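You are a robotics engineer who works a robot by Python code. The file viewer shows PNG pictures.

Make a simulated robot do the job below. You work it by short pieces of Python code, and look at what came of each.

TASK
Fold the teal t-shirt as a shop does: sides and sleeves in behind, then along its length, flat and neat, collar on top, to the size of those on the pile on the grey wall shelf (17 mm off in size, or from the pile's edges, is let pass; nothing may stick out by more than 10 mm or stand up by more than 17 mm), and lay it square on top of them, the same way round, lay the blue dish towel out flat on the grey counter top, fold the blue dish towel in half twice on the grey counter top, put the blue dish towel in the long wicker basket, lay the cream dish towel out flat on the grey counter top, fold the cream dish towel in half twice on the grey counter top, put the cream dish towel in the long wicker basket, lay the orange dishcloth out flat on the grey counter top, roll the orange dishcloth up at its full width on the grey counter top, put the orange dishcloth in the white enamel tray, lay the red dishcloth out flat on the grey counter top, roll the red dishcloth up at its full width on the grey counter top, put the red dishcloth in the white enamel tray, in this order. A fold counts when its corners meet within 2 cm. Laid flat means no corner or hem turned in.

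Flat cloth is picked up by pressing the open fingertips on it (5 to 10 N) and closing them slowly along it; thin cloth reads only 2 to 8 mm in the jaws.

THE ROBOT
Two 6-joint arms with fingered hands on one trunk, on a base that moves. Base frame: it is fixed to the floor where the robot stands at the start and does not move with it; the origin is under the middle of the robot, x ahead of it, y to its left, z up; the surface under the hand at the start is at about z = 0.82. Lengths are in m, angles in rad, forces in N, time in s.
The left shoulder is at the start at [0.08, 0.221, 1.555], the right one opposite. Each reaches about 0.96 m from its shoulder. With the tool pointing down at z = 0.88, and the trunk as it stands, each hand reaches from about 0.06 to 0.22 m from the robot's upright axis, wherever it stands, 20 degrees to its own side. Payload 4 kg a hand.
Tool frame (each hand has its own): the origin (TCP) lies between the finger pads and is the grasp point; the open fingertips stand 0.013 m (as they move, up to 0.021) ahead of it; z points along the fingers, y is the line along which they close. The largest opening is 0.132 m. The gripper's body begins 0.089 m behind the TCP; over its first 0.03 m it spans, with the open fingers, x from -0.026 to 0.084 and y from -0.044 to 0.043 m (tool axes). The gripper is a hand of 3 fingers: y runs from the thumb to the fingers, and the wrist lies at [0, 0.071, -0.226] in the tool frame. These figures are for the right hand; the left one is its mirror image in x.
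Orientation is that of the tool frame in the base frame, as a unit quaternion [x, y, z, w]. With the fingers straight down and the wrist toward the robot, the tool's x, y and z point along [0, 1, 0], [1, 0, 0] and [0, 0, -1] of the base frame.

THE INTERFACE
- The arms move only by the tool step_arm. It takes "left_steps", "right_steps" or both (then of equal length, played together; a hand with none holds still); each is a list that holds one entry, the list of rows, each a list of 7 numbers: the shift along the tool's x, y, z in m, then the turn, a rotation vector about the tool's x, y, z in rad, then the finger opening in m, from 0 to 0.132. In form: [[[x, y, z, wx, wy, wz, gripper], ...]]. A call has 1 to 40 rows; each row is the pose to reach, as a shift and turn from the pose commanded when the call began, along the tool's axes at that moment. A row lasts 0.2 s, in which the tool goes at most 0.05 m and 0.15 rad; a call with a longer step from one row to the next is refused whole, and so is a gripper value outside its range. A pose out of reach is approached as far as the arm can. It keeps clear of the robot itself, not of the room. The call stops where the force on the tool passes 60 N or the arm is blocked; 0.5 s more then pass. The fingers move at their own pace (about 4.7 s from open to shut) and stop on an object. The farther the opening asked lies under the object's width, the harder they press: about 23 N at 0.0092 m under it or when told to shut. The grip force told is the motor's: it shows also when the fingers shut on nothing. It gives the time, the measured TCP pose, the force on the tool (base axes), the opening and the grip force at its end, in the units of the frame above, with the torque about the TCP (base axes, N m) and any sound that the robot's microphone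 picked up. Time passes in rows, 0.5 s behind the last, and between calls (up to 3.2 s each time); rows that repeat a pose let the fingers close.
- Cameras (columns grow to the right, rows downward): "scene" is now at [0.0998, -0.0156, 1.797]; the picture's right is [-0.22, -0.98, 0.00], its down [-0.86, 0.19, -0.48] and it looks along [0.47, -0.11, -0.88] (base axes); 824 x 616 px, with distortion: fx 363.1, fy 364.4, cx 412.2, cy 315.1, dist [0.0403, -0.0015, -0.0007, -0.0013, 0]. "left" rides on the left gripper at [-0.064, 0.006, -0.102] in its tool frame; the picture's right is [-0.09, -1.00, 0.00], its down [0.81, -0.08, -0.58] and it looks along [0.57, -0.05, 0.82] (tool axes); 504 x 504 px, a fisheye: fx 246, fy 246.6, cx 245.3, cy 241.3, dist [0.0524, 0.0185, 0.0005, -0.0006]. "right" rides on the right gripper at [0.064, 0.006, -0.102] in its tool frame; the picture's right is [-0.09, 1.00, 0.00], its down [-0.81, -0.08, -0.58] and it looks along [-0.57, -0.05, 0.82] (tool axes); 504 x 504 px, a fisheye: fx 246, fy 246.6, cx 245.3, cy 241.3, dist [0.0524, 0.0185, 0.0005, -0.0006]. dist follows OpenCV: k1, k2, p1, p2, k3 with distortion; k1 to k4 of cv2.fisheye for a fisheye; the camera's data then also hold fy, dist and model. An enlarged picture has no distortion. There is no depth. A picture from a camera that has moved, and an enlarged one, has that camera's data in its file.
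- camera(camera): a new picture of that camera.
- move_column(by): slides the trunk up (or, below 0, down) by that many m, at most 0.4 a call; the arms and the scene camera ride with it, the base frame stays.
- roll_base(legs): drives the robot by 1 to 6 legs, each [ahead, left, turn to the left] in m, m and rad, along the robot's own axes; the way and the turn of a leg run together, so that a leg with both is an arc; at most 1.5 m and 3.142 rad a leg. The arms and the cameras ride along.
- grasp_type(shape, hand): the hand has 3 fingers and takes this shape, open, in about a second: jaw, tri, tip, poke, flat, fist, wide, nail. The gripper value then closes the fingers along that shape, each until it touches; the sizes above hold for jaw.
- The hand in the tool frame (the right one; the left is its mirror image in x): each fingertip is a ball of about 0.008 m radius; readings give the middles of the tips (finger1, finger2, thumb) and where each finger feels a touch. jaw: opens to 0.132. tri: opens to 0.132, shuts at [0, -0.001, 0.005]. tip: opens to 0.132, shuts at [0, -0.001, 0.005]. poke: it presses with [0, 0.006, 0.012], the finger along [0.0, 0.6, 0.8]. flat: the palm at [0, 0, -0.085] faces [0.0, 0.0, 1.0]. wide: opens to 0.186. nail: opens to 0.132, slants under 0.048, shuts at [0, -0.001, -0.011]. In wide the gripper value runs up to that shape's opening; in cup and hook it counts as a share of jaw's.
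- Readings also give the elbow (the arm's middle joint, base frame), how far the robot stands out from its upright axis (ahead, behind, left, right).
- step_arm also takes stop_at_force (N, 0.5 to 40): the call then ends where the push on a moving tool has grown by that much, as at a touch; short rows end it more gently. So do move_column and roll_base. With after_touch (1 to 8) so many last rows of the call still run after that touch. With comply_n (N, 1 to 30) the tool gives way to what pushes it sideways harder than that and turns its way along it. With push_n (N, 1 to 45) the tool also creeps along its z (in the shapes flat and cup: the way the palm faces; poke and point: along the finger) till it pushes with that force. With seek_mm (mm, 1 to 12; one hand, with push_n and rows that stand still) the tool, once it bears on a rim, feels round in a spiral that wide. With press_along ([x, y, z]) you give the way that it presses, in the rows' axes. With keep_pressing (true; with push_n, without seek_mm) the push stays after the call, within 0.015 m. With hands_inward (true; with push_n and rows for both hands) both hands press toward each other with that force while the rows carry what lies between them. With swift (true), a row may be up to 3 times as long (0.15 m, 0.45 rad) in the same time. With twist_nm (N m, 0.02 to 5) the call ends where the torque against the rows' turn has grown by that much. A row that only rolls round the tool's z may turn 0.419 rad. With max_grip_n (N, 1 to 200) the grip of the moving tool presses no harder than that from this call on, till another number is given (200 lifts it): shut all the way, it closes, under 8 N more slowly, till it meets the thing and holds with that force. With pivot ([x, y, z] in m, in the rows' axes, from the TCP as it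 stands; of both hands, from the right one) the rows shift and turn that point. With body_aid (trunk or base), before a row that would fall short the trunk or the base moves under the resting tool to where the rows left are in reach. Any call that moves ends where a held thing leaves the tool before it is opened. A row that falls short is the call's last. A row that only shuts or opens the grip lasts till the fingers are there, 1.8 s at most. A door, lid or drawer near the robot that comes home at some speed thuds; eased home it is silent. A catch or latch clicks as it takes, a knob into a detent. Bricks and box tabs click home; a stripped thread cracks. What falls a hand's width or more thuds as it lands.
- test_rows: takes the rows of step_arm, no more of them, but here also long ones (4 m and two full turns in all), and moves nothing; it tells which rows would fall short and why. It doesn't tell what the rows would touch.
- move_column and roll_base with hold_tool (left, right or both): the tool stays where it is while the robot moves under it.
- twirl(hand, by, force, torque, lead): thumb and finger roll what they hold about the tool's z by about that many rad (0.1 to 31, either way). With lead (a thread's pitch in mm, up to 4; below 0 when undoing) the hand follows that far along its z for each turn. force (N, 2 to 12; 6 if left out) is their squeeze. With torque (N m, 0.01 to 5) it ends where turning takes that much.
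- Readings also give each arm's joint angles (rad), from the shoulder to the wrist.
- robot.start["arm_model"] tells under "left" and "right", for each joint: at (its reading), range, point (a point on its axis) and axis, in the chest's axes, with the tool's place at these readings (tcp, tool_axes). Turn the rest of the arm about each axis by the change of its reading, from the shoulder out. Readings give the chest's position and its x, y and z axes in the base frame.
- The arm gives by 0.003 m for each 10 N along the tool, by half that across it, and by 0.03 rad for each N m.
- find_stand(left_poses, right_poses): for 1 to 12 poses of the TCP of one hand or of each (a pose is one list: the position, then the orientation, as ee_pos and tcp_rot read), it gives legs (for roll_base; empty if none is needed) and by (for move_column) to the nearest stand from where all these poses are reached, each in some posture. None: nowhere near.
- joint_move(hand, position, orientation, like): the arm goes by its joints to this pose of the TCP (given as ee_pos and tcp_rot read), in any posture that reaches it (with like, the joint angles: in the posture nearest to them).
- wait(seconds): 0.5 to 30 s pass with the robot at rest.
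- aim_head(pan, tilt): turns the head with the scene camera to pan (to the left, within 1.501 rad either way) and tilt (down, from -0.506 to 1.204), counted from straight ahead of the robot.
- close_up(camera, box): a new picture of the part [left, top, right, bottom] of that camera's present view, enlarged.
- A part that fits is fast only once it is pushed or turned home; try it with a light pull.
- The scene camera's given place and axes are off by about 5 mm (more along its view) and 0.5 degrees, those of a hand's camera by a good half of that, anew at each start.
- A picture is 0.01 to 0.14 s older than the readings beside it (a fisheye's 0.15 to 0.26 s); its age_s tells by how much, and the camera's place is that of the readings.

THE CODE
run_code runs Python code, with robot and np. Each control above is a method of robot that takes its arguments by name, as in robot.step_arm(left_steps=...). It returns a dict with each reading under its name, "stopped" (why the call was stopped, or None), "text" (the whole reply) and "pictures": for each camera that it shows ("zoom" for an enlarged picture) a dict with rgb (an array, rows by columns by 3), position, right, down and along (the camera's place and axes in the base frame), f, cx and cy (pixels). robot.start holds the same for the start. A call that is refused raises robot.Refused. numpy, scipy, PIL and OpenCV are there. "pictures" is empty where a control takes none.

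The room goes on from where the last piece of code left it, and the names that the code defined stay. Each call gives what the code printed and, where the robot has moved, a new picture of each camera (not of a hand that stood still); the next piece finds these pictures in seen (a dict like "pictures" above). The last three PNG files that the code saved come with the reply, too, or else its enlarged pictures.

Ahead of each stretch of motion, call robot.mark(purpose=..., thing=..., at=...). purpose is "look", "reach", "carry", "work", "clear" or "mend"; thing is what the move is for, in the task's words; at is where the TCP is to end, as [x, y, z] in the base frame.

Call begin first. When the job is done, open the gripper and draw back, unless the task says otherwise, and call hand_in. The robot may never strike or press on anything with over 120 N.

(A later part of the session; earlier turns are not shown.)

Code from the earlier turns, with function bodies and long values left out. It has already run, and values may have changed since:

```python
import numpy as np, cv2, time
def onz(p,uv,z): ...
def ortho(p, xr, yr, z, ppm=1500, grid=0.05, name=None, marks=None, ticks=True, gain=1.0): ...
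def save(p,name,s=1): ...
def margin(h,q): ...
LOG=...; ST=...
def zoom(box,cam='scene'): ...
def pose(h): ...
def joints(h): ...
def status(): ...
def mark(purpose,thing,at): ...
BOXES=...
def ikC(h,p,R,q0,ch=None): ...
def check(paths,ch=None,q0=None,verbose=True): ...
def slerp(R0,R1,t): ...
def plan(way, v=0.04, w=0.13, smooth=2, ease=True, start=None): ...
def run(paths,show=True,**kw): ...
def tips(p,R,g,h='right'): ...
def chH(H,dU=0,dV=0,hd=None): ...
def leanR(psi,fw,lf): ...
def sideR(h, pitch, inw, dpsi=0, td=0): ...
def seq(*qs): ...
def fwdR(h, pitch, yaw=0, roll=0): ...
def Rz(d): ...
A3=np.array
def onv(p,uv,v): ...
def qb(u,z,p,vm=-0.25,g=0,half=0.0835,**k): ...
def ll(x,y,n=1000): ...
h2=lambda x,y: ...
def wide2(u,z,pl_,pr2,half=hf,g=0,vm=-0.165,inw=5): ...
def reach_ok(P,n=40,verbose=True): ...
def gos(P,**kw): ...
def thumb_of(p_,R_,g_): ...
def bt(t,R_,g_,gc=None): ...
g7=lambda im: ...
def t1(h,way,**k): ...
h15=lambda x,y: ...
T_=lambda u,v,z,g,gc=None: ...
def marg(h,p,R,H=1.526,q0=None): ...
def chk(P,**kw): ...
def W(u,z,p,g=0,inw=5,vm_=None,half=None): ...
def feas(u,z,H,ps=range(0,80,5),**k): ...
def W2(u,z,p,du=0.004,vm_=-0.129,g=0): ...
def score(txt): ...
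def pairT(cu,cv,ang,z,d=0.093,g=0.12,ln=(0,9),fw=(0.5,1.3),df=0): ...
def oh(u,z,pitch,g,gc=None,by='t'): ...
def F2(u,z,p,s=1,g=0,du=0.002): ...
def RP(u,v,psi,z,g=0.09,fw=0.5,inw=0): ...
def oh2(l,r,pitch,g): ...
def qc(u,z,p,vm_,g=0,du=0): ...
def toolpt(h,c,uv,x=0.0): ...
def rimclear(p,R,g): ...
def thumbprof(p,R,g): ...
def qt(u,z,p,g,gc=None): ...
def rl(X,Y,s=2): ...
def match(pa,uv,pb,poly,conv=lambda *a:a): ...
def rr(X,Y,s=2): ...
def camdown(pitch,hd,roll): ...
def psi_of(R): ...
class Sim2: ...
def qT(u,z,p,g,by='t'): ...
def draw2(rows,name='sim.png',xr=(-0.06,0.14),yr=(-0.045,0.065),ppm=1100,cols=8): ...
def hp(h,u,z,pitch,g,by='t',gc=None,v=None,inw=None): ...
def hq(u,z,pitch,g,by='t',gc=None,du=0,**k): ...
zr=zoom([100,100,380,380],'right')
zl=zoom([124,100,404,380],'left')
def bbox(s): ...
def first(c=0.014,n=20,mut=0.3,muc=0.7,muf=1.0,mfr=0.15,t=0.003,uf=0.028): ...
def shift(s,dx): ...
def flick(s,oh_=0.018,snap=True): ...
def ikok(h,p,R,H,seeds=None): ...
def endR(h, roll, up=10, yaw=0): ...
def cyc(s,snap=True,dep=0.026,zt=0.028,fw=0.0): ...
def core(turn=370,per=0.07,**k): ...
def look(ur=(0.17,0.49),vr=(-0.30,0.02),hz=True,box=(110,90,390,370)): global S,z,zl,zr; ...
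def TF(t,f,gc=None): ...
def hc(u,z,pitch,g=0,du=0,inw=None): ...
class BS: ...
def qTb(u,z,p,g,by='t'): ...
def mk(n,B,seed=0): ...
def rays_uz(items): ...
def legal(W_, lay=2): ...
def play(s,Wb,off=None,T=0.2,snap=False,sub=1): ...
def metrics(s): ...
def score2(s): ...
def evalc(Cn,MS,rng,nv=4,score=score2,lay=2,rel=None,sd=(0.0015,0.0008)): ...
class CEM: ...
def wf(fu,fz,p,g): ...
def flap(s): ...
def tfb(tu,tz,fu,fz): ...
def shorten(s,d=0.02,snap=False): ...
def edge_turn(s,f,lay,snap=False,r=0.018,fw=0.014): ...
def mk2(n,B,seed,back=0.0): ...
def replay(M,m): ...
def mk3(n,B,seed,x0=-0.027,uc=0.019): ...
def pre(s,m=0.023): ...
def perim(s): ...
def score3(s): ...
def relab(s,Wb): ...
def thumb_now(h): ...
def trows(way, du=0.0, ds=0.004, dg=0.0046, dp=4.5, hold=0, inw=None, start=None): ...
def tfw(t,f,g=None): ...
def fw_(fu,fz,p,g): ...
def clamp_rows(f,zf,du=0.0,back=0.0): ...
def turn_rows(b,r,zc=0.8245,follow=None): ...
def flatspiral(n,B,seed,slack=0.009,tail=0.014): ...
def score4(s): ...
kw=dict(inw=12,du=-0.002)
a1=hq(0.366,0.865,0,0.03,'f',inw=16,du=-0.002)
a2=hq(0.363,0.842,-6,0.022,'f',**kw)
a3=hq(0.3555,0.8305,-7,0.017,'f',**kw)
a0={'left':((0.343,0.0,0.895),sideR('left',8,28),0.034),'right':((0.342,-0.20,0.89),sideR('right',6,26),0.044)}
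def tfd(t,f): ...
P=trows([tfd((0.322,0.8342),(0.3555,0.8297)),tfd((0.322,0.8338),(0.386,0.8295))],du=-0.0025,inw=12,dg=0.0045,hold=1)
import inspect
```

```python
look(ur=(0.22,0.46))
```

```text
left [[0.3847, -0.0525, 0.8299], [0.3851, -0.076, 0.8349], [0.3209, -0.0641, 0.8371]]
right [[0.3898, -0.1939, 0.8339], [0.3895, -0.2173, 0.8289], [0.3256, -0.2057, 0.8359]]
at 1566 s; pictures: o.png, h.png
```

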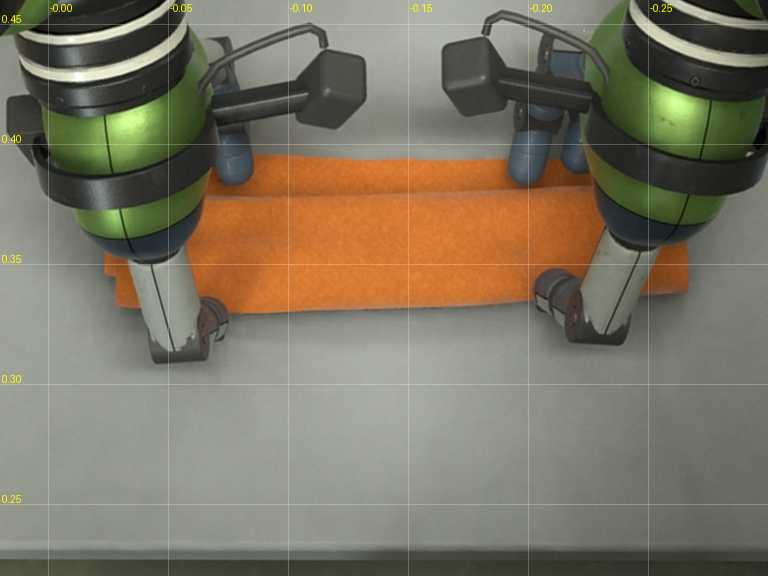

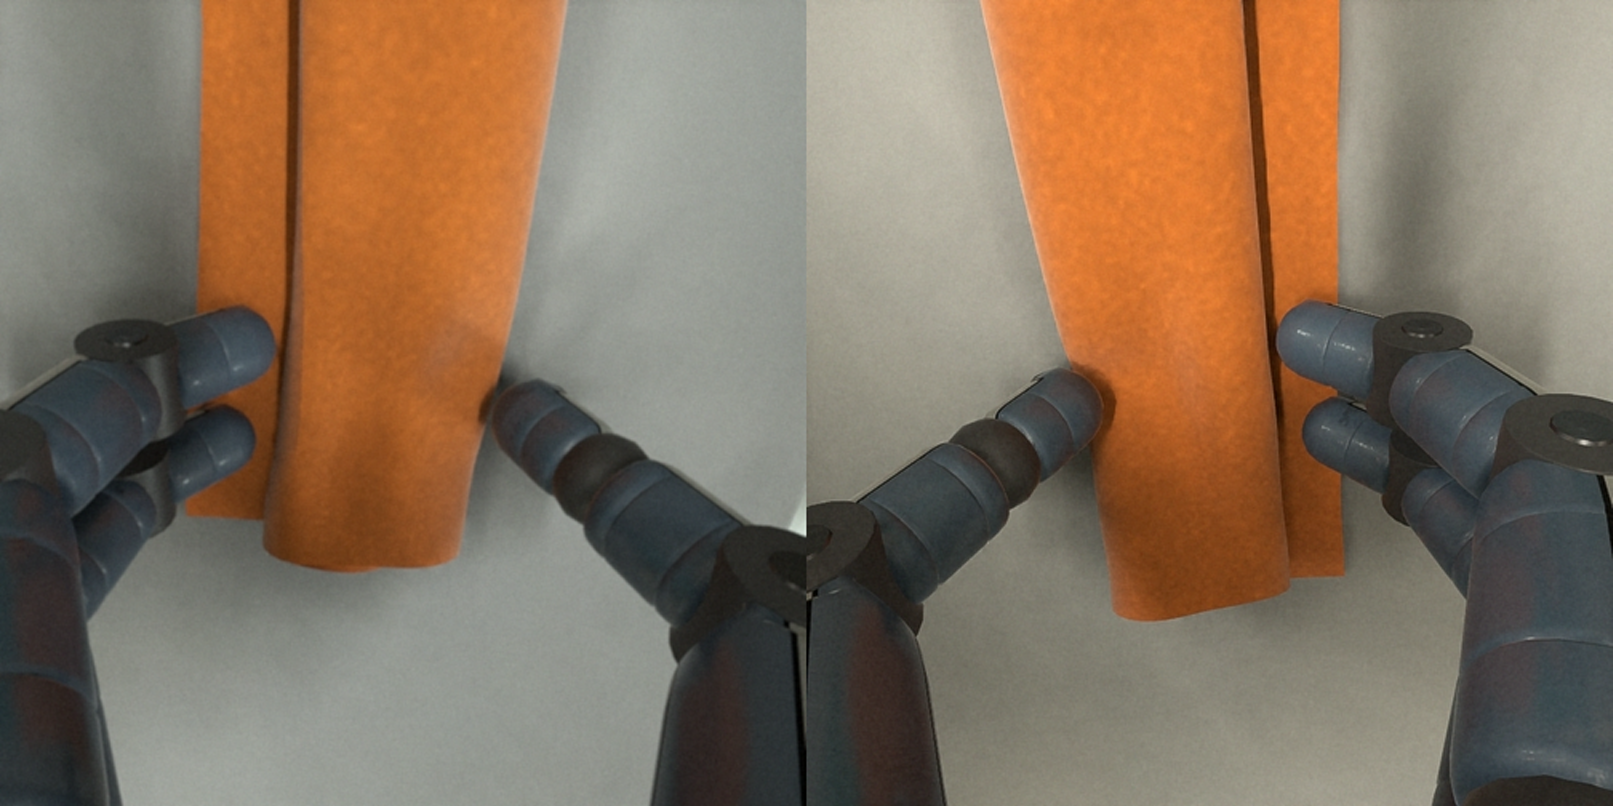

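```python
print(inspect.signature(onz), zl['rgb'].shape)
def hl(x,y,zz): return np.round(onz(zl,(x/1.6,y/1.6),zz),4)
def hr(x,y,zz): return np.round(onz(zr,(x/1.6-504,y/1.6),zz),4)
try:
    print('L tail end',hl(198,300,0.822),hl(188,510,0.822),hl(202,20,0.822))
    print('L front',hl(288,280,0.829),hl(265,520,0.829),hl(300,20,0.829))
    print('L rear',hl(510,300,0.829),hl(462,540,0.829),hl(565,20,0.829))
    print('R tail end',hr(1339,290,0.822),hr(1343,570,0.822),hr(1338,20,0.822))
    print('R front',hr(1265,290,0.829),hr(1290,570,0.829),hr(1243,20,0.829))
    print('R rear',hr(1055,300,0.829),hr(1114,600,0.829),hr(985,20,0.829))
except Exception as e: print(e)
print(LOG[-1]['text'] if isinstance(LOG[-1],dict) else LOG[-1])
```

```text
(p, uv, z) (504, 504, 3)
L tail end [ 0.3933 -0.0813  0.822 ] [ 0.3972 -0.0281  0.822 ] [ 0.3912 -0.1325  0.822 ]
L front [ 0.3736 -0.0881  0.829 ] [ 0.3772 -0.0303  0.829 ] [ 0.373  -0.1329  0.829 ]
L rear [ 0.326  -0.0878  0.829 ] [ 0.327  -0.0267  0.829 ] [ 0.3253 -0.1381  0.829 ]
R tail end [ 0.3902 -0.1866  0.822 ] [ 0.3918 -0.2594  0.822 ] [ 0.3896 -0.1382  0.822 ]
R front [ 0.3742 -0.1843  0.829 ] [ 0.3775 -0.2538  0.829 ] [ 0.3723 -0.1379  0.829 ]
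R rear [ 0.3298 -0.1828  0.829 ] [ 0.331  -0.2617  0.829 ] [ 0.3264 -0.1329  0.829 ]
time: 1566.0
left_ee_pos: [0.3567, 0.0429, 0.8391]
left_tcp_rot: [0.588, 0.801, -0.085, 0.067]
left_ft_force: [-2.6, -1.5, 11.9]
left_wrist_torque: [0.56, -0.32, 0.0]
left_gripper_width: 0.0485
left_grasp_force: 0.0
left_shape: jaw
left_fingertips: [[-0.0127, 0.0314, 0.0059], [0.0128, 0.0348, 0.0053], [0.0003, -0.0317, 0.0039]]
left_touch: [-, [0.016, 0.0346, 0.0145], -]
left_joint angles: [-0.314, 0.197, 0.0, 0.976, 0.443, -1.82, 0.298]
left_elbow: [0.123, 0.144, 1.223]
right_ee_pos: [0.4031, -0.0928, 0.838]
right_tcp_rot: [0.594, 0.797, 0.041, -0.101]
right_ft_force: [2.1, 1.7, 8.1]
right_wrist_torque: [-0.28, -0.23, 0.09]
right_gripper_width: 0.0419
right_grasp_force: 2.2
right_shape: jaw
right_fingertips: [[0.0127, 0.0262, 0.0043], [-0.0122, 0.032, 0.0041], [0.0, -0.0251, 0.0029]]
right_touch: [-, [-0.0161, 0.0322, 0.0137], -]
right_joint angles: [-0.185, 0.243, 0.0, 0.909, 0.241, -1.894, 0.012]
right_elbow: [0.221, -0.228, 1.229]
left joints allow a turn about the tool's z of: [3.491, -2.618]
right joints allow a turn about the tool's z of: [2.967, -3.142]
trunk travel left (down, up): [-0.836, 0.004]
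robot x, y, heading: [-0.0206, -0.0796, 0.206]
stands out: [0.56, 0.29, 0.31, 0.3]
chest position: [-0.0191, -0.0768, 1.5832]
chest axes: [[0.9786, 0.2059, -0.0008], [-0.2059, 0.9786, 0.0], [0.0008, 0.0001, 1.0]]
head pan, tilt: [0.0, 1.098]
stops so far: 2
at 1566 s; pictures: none, as the robot has not moved
```

```python
def frow(fu,fz,p,g,gc=None,du=0.0,dz=0.0,inw=8):
    return {h:hp(h,fu+s*du,fz+s*dz,p,g,'f',gc,inw=inw) for h,s in (('left',1),('right',-1))}
rows=[frow(0.387,0.836,-3,0.047,du=-0.002,inw=11),frow(0.3875,0.843,-2.5,0.047,du=-0.001,inw=10)]
for i,g in enumerate(np.linspace(0.042,0.0,9)):
    rows.append(frow(0.388+0.0015*min(i/5,1),0.847 if i<7 else 0.846,-2+3*i/8,g,du=0.001*min(i/4,1),inw=max(9.5-i*0.4,8)))
for zz in (0.843,0.839,0.8355,0.8325,0.8305,0.8295,0.8295):
    rows.append(frow(0.3895,zz,2,0,du=0.001))
P={h:[r[h] for r in rows] for h in ('left','right')}
print(np.round(tips(*P['left'][-1]),4))
mark('mend','orange dishcloth',(0.38,-0.135,0.835))
gos(P); status(); look(ur=(0.25,0.46))
for l in LOG[-1]['text'].split('\n') if isinstance(LOG[-1],dict) else LOG[-1].split('\n'):
    if 'touch' in l or 'fingertips' in l or 'torque' in l: print(l)
```

```text
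[[ 0.3906 -0.0521  0.8278]
 [ 0.3904 -0.0759  0.8312]
 [ 0.3735 -0.0639  0.8299]]
 chk left n 18 err 0.0001 [] jmargin 0.15 dq 0.04 clear 0.028 tknuckle/counter@16 q [-0.34  0.25  0.92  0.37 -1.74  0.33]
 chk right n 18 err 0.0001 [] jmargin 0.07 dq 0.06 clear 0.028 tknuckle/counter@16 q [-0.22  0.26  0.9   0.19 -1.81  0.06]
 arms apart -0.002 cam/cam@6
left [ 0.3817 -0.0639  0.8373] psi -0 z [ 0.03 -0.14 -0.99] F [-0.9 -1.3 16.8] w 0.0 g 9.2 q [-0.34  0.24  0.94  0.37 -1.75  0.33]
right [ 0.3789 -0.2066  0.8385] psi -0 z [ 0.03  0.14 -0.99] F [-1.9  0.5 20.5] w 0.0 g 8.6 q [-0.22  0.25  0.93  0.19 -1.83  0.07]
chest [-0.0432 -0.0677  1.5836] hd -5.1 t 1569.9 stopped None
left [ 0.3817 -0.0639  0.8373] psi -0 z [ 0.03 -0.14 -0.99] F [-0.9 -1.3 16.8] w 0.0 g 9.2 q [-0.34  0.24  0.94  0.37 -1.75  0.33]
right [ 0.3789 -0.2066  0.8385] psi -0 z [ 0.03  0.14 -0.99] F [-1.9  0.5 20.5] w 0.0 g 8.6 q [-0.22  0.25  0.93  0.19 -1.83  0.07]
chest [-0.0432 -0.0677  1.5836] hd -5.1 t 1569.9 stopped None
left [[0.3899, -0.0527, 0.8309], [0.3898, -0.0765, 0.8343], [0.3728, -0.0644, 0.8331]]
right [[0.3871, -0.1941, 0.8354], [0.3871, -0.2178, 0.8322], [0.3701, -0.2061, 0.8343]]
left_wrist_torque: [0.33, 0.07, -0.05]
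left_fingertips: [[-0.0126, 0.0011, 0.0052], [0.0123, 0.002, 0.0047], [0.0001, -0.003, 0.0045]]
right_wrist_torque: [-0.29, 0.12, 0.03]
right_fingertips: [[0.0115, 0.0027, 0.0062], [-0.0111, 0.0029, 0.0054], [-0.0001, -0.0031, 0.0047]]
at 1570 s; pictures: scene, right, left, o.png, h.png
```

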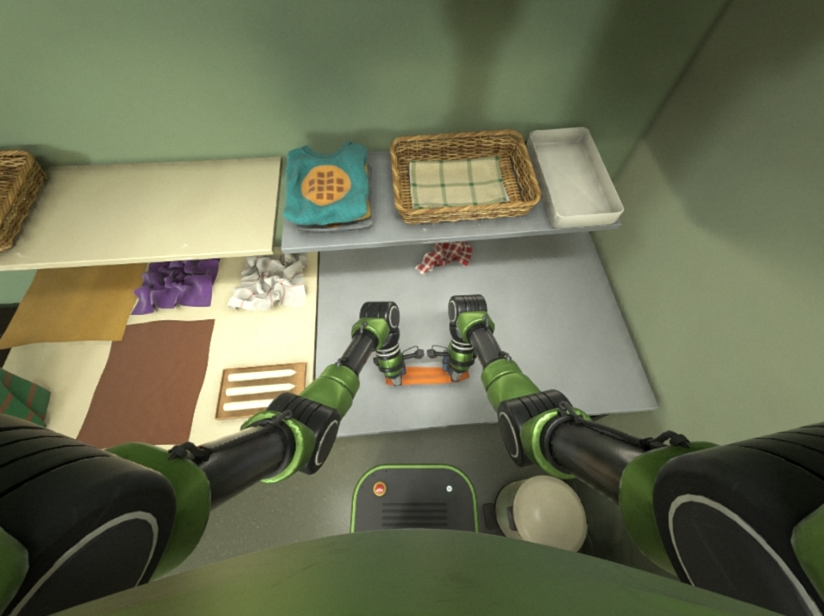

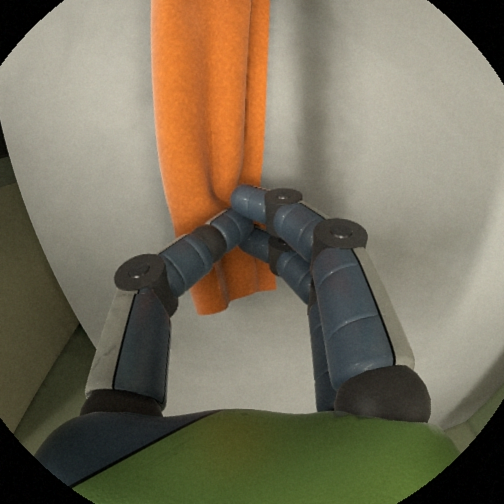

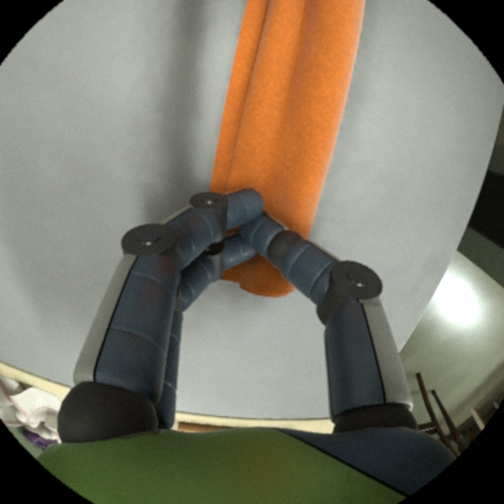

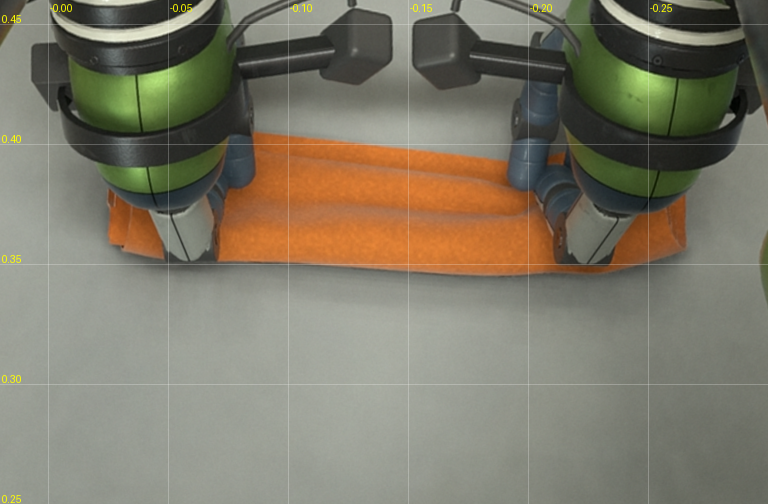

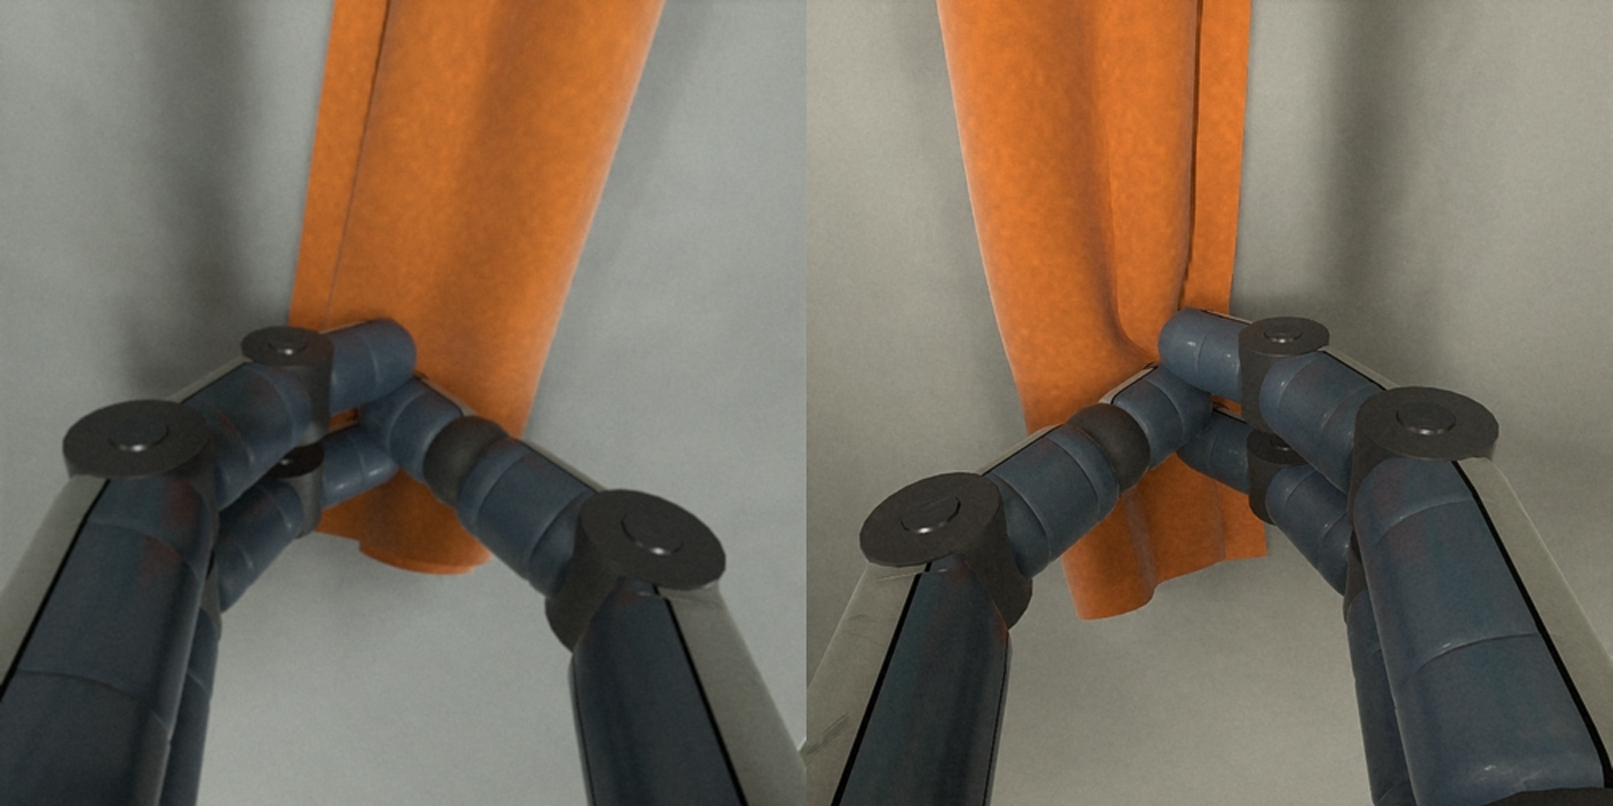

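```python
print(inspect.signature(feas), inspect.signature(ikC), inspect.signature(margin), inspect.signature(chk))
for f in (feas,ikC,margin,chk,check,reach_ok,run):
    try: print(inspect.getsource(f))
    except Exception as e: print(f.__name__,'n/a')
print(BOXES)
z=zoom([505,110,645,250],'scene'); save(z['rgb'],'t.png',1.5)
```

```text
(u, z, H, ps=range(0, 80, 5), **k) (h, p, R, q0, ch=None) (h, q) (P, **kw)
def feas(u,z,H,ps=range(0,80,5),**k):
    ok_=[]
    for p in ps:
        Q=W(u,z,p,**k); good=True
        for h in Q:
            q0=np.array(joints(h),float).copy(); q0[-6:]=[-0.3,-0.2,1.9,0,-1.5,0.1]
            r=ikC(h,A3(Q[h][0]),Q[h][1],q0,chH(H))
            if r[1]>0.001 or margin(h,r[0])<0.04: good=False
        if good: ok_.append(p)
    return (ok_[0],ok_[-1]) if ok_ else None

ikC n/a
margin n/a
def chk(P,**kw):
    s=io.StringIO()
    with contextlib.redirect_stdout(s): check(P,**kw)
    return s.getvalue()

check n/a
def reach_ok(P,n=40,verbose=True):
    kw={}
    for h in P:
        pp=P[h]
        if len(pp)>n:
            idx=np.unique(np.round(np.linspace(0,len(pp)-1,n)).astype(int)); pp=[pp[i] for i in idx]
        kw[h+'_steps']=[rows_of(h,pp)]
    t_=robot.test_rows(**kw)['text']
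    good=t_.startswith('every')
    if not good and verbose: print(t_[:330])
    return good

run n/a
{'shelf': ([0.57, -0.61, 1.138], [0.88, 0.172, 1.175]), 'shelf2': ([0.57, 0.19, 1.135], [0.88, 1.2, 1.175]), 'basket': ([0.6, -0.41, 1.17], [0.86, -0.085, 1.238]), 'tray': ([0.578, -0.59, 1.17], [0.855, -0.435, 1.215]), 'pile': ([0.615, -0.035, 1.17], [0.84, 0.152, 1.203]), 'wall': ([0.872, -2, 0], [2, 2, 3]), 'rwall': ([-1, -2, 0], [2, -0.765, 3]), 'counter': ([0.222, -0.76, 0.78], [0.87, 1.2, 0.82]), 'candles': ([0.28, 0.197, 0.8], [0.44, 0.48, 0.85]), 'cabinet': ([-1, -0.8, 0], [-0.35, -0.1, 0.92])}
at 1570 s; pictures: t.png
```

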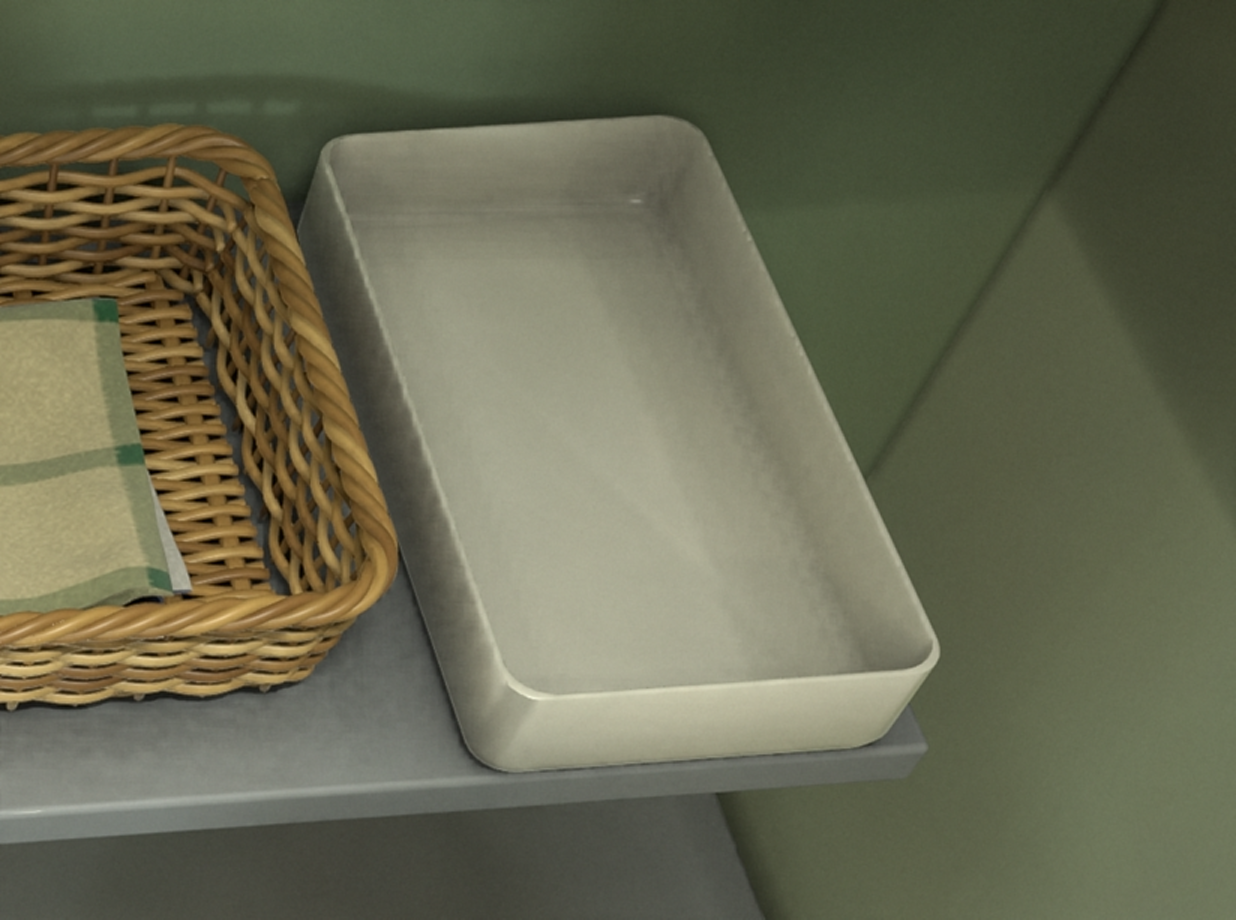

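```python
zt=z
def tp(x,y,zz): return np.round(onz(zt,(x/1.5,y/1.5),zz),4)
# front-bottom and front rim edges fix the height (vertical walls)
print('front bottom',tp(560,771,1.17),tp(830,750,1.17),'shelf edge',tp(300,795,1.17),tp(926,748,1.17))
for zz in (1.21,1.215,1.22,1.225):
    print(zz,'front rim',tp(600,694,zz),tp(860,677,zz),'left rim',tp(500,665,zz),tp(330,190,zz),'right rim',tp(925,615,zz),tp(715,155,zz),'back rim',tp(380,133,zz),tp(640,116,zz))
print('left bottom',tp(455,725,1.17),tp(300,228,1.17),'inner back bottom',tp(400,218,1.173),tp(620,208,1.173))
q0=np.array(joints('right'),float)
for p in range(30,66,5):
    out=[]
    for v in (-0.48,-0.54):
        q=q0.copy(); q[-6:]=[-0.8,-0.2,1.0,0,-1.5,0.1]
        r=ikC('right',A3([0.72,v,1.195]),fwdR('right',p),q,chH(1.583)); out.append((round(r[1],4),round(margin('right',r[0]),2),np.round(r[0][-6:],2).tolist()))
    print(p,out)
for iw in (25,30,35,40,45,50):
    out=[]
    for p in (0,5,10,15,20):
        r=ikC('right',A3([0.367,-0.14,0.838]),sideR('right',p,iw),q0,chH(1.583)); out.append((p,round(r[1],4),round(margin('right',r[0]),2)))
    print(iw,out)
```

```text
front bottom [ 0.5813 -0.4741  1.17  ] [ 0.582 -0.57   1.17 ] shelf edge [ 0.579  -0.3822  1.17  ] [ 0.5799 -0.6034  1.17  ]
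1.21 front rim [ 0.5797 -0.4721  1.21  ] [ 0.5791 -0.56    1.21  ] left rim [ 0.5951 -0.4426  1.21  ] [ 0.833  -0.4423  1.21  ] right rim [ 0.6039 -0.5911  1.21  ] [ 0.8392 -0.5932  1.21  ] back rim [ 0.8635 -0.4692  1.21  ] [ 0.8641 -0.5715  1.21  ]
1.215 front rim [ 0.5754 -0.4688  1.215 ] [ 0.5748 -0.5561  1.215 ] left rim [ 0.5906 -0.4396  1.215 ] [ 0.8266 -0.4393  1.215 ] right rim [ 0.5994 -0.5869  1.215 ] [ 0.8328 -0.589   1.215 ] back rim [ 0.8568 -0.466   1.215 ] [ 0.8575 -0.5674  1.215 ]
1.22 front rim [ 0.5711 -0.4656  1.22  ] [ 0.5705 -0.5522  1.22  ] left rim [ 0.5862 -0.4366  1.22  ] [ 0.8202 -0.4363  1.22  ] right rim [ 0.5949 -0.5827  1.22  ] [ 0.8264 -0.5848  1.22  ] back rim [ 0.8502 -0.4628  1.22  ] [ 0.8509 -0.5634  1.22  ]
1.225 front rim [ 0.5668 -0.4624  1.225 ] [ 0.5662 -0.5482  1.225 ] left rim [ 0.5818 -0.4336  1.225 ] [ 0.8139 -0.4334  1.225 ] right rim [ 0.5904 -0.5785  1.225 ] [ 0.82   -0.5806  1.225 ] back rim [ 0.8436 -0.4596  1.225 ] [ 0.8442 -0.5594  1.225 ]
left bottom [ 0.6048 -0.4434  1.17  ] [ 0.8627 -0.4489  1.17  ] inner back bottom [ 0.8612 -0.4881  1.173 ] [ 0.859  -0.5768  1.173 ]
30 [(np.float64(0.9184), np.float64(0.0), [-1.15, 0.0, 1.75, 2.86, -1.62, -1.6]), (np.float64(0.9191), np.float64(0.0), [-1.15, 0.0, 1.7, 2.86, -1.69, -1.43])]
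35 [(np.float64(0.9032), np.float64(0.0), [-1.15, 0.0, 1.71, 2.86, -1.64, -1.59]), (np.float64(0.9055), np.float64(0.0), [-1.15, 0.0, 1.67, 2.86, -1.7, -1.43])]
40 [(np.float64(0.8886), np.float64(0.0), [-1.15, 0.0, 1.68, 2.86, -1.66, -1.59]), (np.float64(0.8923), np.float64(0.0), [-1.15, 0.0, 1.64, 2.86, -1.72, -1.43])]
45 [(np.float64(0.875), np.float64(0.0), [-1.15, 0.0, 1.64, 2.86, -1.68, -1.59]), (np.float64(0.8793), np.float64(0.0), [-1.15, 0.0, 1.6, 2.86, -1.73, -1.44])]
50 [(np.float64(0.862), np.float64(0.0), [-1.15, 0.0, 1.6, 2.86, -1.7, -1.6]), (np.float64(0.8667), np.float64(0.0), [-1.15, 0.0, 1.56, 2.86, -1.75, -1.44])]
55 [(np.float64(0.8496), np.float64(0.0), [-1.15, 0.0, 1.56, 2.86, -1.72, -1.61]), (np.float64(0.8545), np.float64(0.0), [-1.15, 0.0, 1.52, 2.86, -1.78, -1.45])]
60 [(np.float64(0.8377), np.float64(0.0), [-1.15, 0.0, 1.53, 2.86, -1.75, -1.61]), (np.float64(0.8429), np.float64(0.0), [-1.15, 0.0, 1.47, 2.86, -1.8, -1.45])]
65 [(np.float64(0.8264), np.float64(0.0), [-1.15, 0.0, 1.49, 2.86, -1.77, -1.62]), (np.float64(0.8319), np.float64(0.0), [-1.15, 0.0, 1.43, 2.86, -1.82, -1.45])]
25 [(0, np.float64(0.0), np.float64(0.23)), (5, np.float64(0.0), np.float64(0.26)), (10, np.float64(0.0), np.float64(0.31)), (15, np.float64(0.0), np.float64(0.38)), (20, np.float64(0.0), np.float64(0.45))]
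30 [(0, np.float64(0.0), np.float64(0.24)), (5, np.float64(0.0), np.float64(0.27)), (10, np.float64(0.0), np.float64(0.32)), (15, np.float64(0.0), np.float64(0.38)), (20, np.float64(0.0001), np.float64(0.45))]
35 [(0, np.float64(0.0), np.float64(0.26)), (5, np.float64(0.0001), np.float64(0.28)), (10, np.float64(0.0001), np.float64(0.32)), (15, np.float64(0.0001), np.float64(0.38)), (20, np.float64(0.0), np.float64(0.44))]
40 [(0, np.float64(0.0), np.float64(0.29)), (5, np.float64(0.0), np.float64(0.29)), (10, np.float64(0.0), np.float64(0.33)), (15, np.float64(0.0), np.float64(0.38)), (20, np.float64(0.0), np.float64(0.44))]
45 [(0, np.float64(0.0003), np.float64(0.18)), (5, np.float64(0.0001), np.float64(0.32)), (10, np.float64(0.0), np.float64(0.34)), (15, np.float64(0.0), np.float64(0.38)), (20, np.float64(0.0), np.float64(0.43))]
50 [(0, np.float64(0.0123), np.float64(0.25)), (5, np.float64(0.0004), np.float64(0.18)), (10, np.float64(0.0), np.float64(0.37)), (15, np.float64(0.0001), np.float64(0.39)), (20, np.float64(0.0), np.float64(0.43))]
at 1570 s; pictures: none, as the robot has not moved
```

```python
print(joints('right'))
def ikpath(h,way,q0=None,H=1.583,n=6):
    q=np.array(joints(h),float) if q0 is None else q0.copy(); p0,R0=pose(h); out=[]
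    for (p,R) in way:
        for i in range(1,n+1):
            r=ikC(h,A3(p0)+(A3(p)-A3(p0))*i/n,slerp(R0,R,i/n),q,chH(H)); q=r[0]
        out.append((round(float(r[1]),4),round(float(margin(h,q)),2),np.round(q,2).tolist())); p0,R0=p,R
    return out
for p in (30,35,40,45,50,55):
    way=[((0.367,-0.14,0.838),sideR('right',8,p)),((0.37,-0.25,1.0),Rz(-40)@sideR('right',4,p+8)),((0.40,-0.40,1.2),fwdR('right',p+20,15)),((0.6,-0.5,1.33),fwdR('right',p+22)),((0.72,-0.53,1.27),fwdR('right',p+6)),((0.72,-0.545,1.195),fwdR('right',p)),((0.72,-0.485,1.195),fwdR('right',p))]
    o=ikpath('right',way); print(p); [print('   ',x) for x in o[-3:]]
```

```text
[-0.225  0.246  0.     0.934  0.194 -1.833  0.07 ]
30
    (0.0, 0.31, [0.4, 0.88, 0.0, 1.03, 0.9, -1.69, 1.07])
    (0.0, 0.41, [0.41, 0.96, 0.0, 0.7, 0.85, -1.6, 0.93])
    (0.0, 0.39, [0.33, 0.83, 0.0, 0.94, 0.84, -1.62, 1.07])
35
    (0.0, 0.35, [0.42, 0.82, 0.0, 1.1, 0.94, -1.65, 1.02])
    (0.0, 0.43, [0.42, 0.88, 0.0, 0.81, 0.89, -1.58, 0.9])
    (0.0, 0.43, [0.34, 0.77, 0.0, 1.02, 0.88, -1.58, 1.02])
40
    (0.0, 0.4, [0.43, 0.77, 0.0, 1.16, 0.98, -1.61, 0.96])
    (0.0, 0.46, [0.43, 0.82, 0.0, 0.89, 0.93, -1.55, 0.85])
    (0.0, 0.47, [0.35, 0.72, 0.0, 1.09, 0.91, -1.54, 0.97])
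45
    (0.0, 0.45, [0.44, 0.72, 0.0, 1.2, 1.03, -1.56, 0.9])
    (0.0, 0.49, [0.45, 0.77, 0.0, 0.95, 0.98, -1.52, 0.79])
    (0.0, 0.51, [0.36, 0.67, 0.0, 1.14, 0.96, -1.49, 0.9])
50
    (0.0, 0.5, [0.45, 0.68, 0.0, 1.23, 1.07, -1.51, 0.82])
    (0.0, 0.53, [0.46, 0.72, 0.0, 0.99, 1.03, -1.48, 0.72])
    (0.0, 0.56, [0.37, 0.62, 0.0, 1.17, 1.0, -1.44, 0.83])
55
    (0.8255, 0.0, [0.41, 1.42, 0.0, 0.31, 1.15, -1.35, -3.0])
    (0.8865, 0.0, [0.42, 1.25, 0.0, 0.45, 1.11, -1.35, -3.0])
    (0.8568, 0.0, [0.34, 1.2, 0.0, 0.56, 1.07, -1.32, -3.0])
at 1570 s; pictures: none, as the robot has not moved
```

```python
rows=[frow(0.3895,0.8335,2,0,du=0.001),frow(0.392,0.840,2,0.014,du=0.001),frow(0.394,0.85,2,0.018,du=0.001),frow(0.396,0.862,2,0.023,du=0.001)]
P={h:[r[h] for r in rows] for h in ('left','right')}
st={h:P[h][-1] for h in P}
n=12
eL=(A3([0.365,0.085,0.90]),sideR('left',12,42),0.038); eR=(A3([0.366,-0.165,0.895]),sideR('right',6,25),0.078)
for i in range(1,n+1):
    a=i/n; s=a*a*(3-2*a)*0.6+0.4*a
    for h,e in (('left',eL),('right',eR)):
        p=st[h][0]+(e[0]-st[h][0])*s; p[2]+=0.012*np.sin(np.pi*a)
        g=st[h][2]+(e[2]-st[h][2])*a
        if h=='left': g=0.023 if i<4 else 0.028 if i<7 else 0.033 if i<10 else 0.038
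        P[h].append((p,slerp(st[h][1],e[1],s),g))
mark('clear','orange dishcloth',eR[0])
gos(P); look(ur=(0.25,0.46))
```

```text
chk left n 16 err 0.0000 [] jmargin 0.01 dq 0.11 clear 0.032 tknuckle/counter@0 q [ 0.34  0.    1.29  0.41 -1.99 -0.57]
 chk right n 16 err 0.0001 [] jmargin 0.02 dq 0.06 clear 0.032 tknuckle/counter@0 q [-0.17  0.1   1.25  0.41 -1.94 -0.06]
 arms apart -0.002 cam/cam@2
left [0.3651 0.0859 0.8937] psi 0 z [ 0.15 -0.67 -0.73] F [-0.8 -1.9 -0.5] w 0.037 g 0.2 q [ 0.35 -0.    1.28  0.41 -1.98 -0.58]
right [ 0.366  -0.1652  0.8884] psi -0 z [ 0.09  0.43 -0.9 ] F [1.5 1.4 1.5] w 0.0776 g 0.0 q [-0.17  0.09  1.25  0.41 -1.94 -0.07]
chest [-0.0392 -0.0672  1.5831] hd -5.1 t 1573.6 stopped None
left [[0.3939, 0.0915, 0.8878], [0.3906, 0.0737, 0.9035], [0.3383, 0.0832, 0.885]]
right [[0.4127, -0.1524, 0.8936], [0.4137, -0.1741, 0.8834], [0.3186, -0.1634, 0.8801]]
at 1574 s; pictures: scene, right, left, o.png, h.png
```

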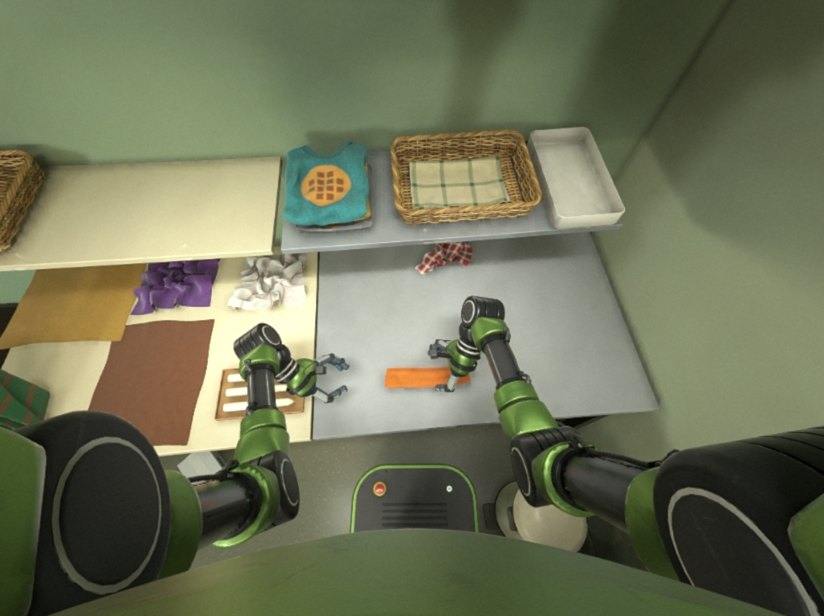

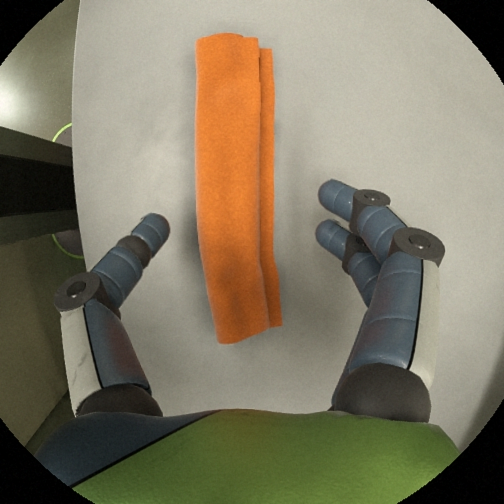

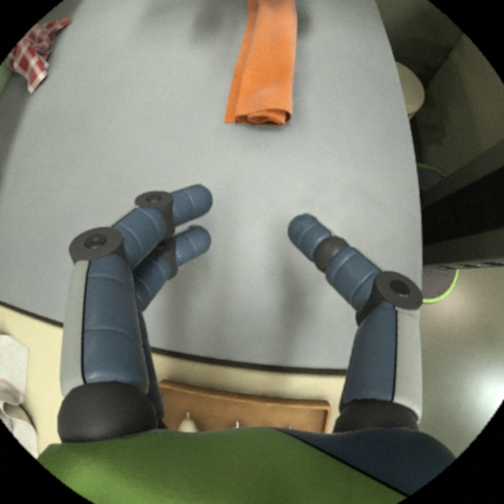

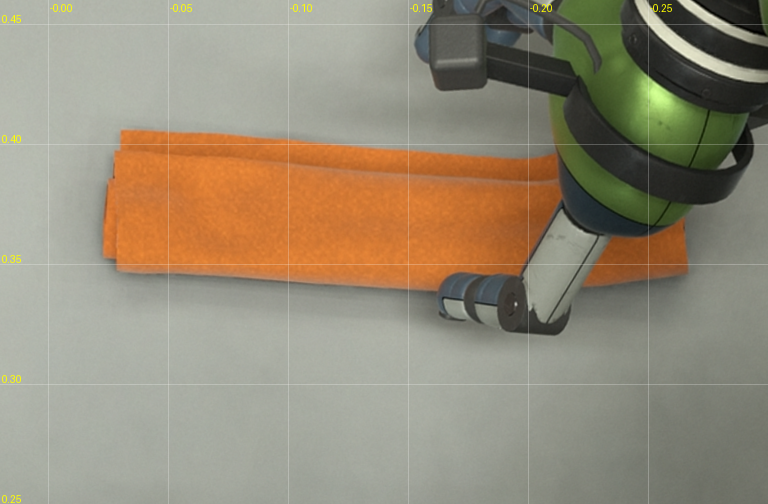

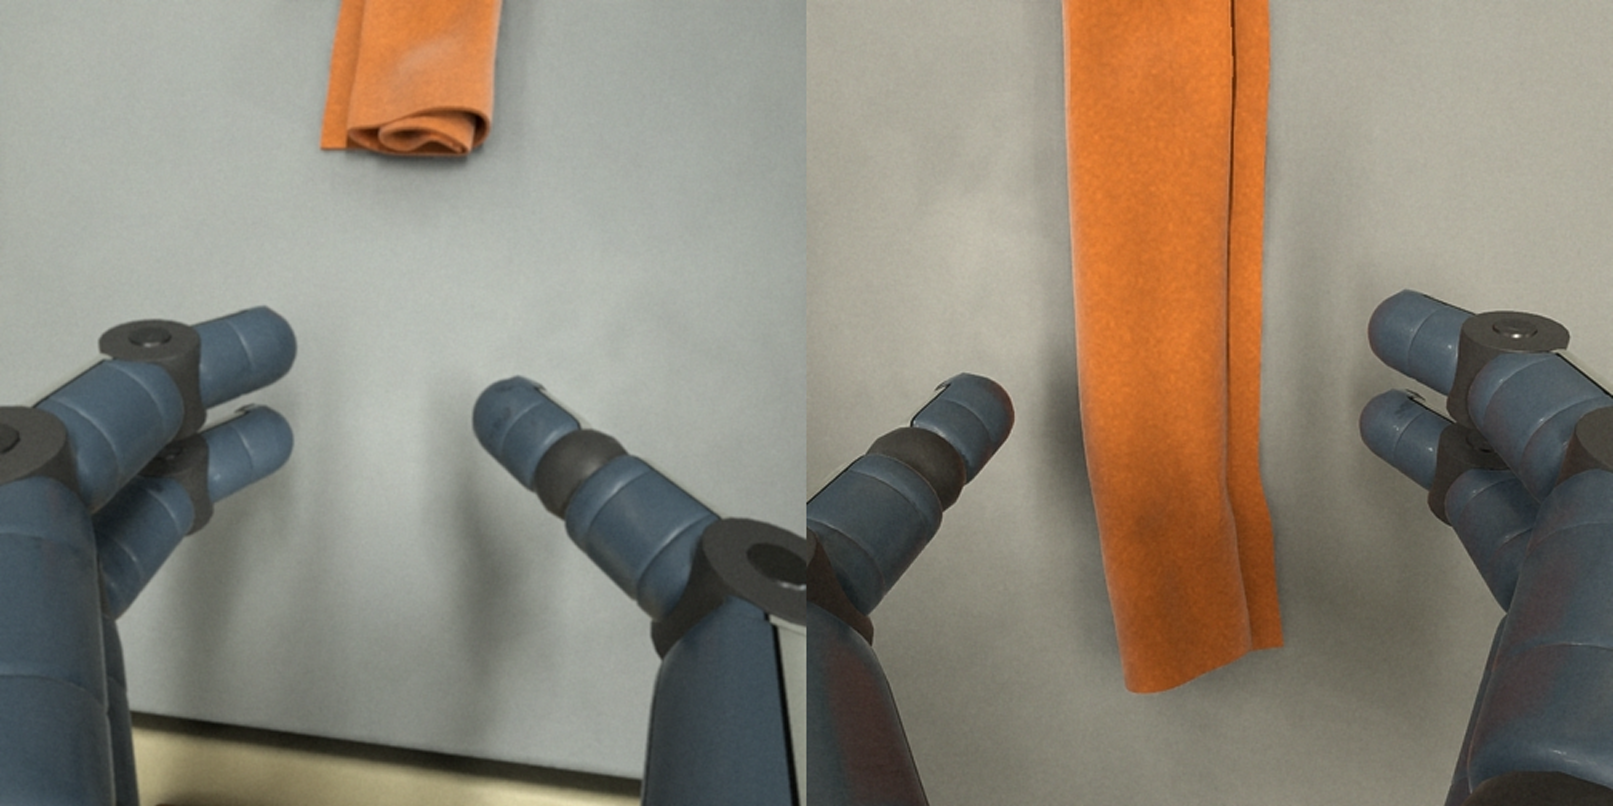

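```python
ze=zoom([210,70,310,170],'left'); save(ze['rgb'],'e.png',2)
zr=zoom([90,20,430,360],'right'); ortho(zr,(0.31,0.43),(-0.29,0.0),0.829,ppm=3200,name='o.png')
```

```text
at 1574 s; pictures: e.png, o.png
```

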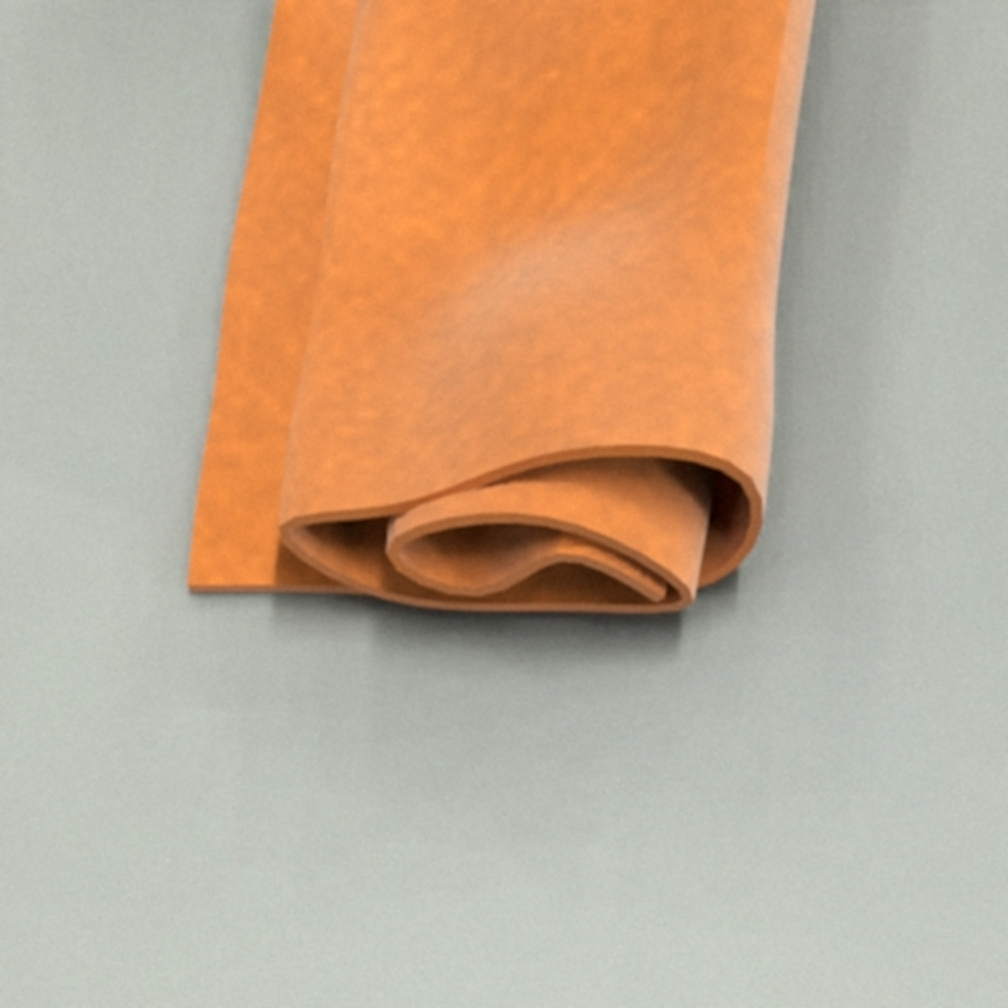

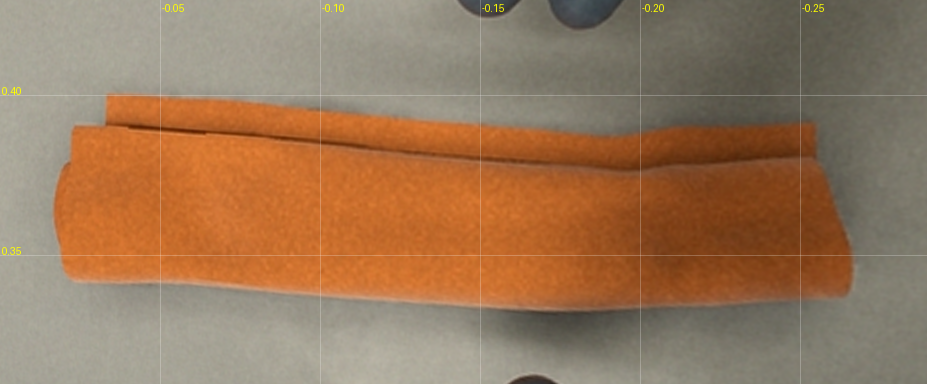

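```python
def rr(uc,v,zo,p,g,inw=25,gc=None,h='right'):
    R_=sideR(h,p,inw); t=A3([uc,v,0.84]); T=tips(t,R_,g); t[2]+=zo-min(T[0][2],T[1][2]); return (t,R_,g if gc is None else gc)
P={'right':[rr(0.364,-0.158,0.872,5.5,0.074),rr(0.362,-0.151,0.858,5,0.069),rr(0.361,-0.147,0.846,4.5,0.064),rr(0.3605,-0.1455,0.837,4,0.060),rr(0.360,-0.145,0.831,3.5,0.060),rr(0.360,-0.145,0.828,3.5,0.060)]}
for g in np.linspace(0.055,0.012,10):
    P['right'].append(rr(0.360-0.002*(0.06-g)/0.048,-0.145,0.8278,3.5+4.5*(0.06-g)/0.048,g))
P['right'].append(P['right'][-1])
print(np.round(tips(*P['right'][5]),4),np.round(tips(*P['right'][-1]),4))
mark('reach','orange dishcloth',P['right'][-1][0])
gos(P,max_grip_n=6); look(ur=(0.25,0.46))
```

```text
[[ 0.3979 -0.132   0.8381]
 [ 0.3985 -0.1538  0.828 ]
 [ 0.3213 -0.1433  0.8293]] [[ 0.3718 -0.132   0.8378]
 [ 0.3732 -0.1538  0.8278]
 [ 0.3437 -0.1433  0.8297]]
 chk right n 17 err 0.0001 [] jmargin 0.11 dq 0.07 clear 0.021 tknuckle/counter@15 q [-0.23  0.13  1.04  0.41 -1.72 -0.1 ]
 arms apart 0.200 cam/cam@2
left [0.3648 0.0863 0.893 ] psi -0 z [ 0.15 -0.67 -0.73] F [-0.6 -1.8 -0.2] w 0.037 g 0.0 q [ 0.35 -0.    1.28  0.41 -1.98 -0.58]
right [ 0.3596 -0.1448  0.8361] psi 0 z [ 0.13  0.42 -0.9 ] F [2.  0.7 4.2] w 0.0216 g 6.4 q [-0.23  0.12  1.05  0.41 -1.72 -0.1 ]
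chest [-0.0393 -0.0673  1.5831] hd -5.1 t 1577.6 stopped None
left [[0.3936, 0.0919, 0.8871], [0.3903, 0.0741, 0.9028], [0.338, 0.0836, 0.8843]]
right [[0.3733, -0.1317, 0.8385], [0.3748, -0.1535, 0.8286], [0.3452, -0.1431, 0.8304]]
at 1578 s; pictures: scene, right, o.png, h.png
```

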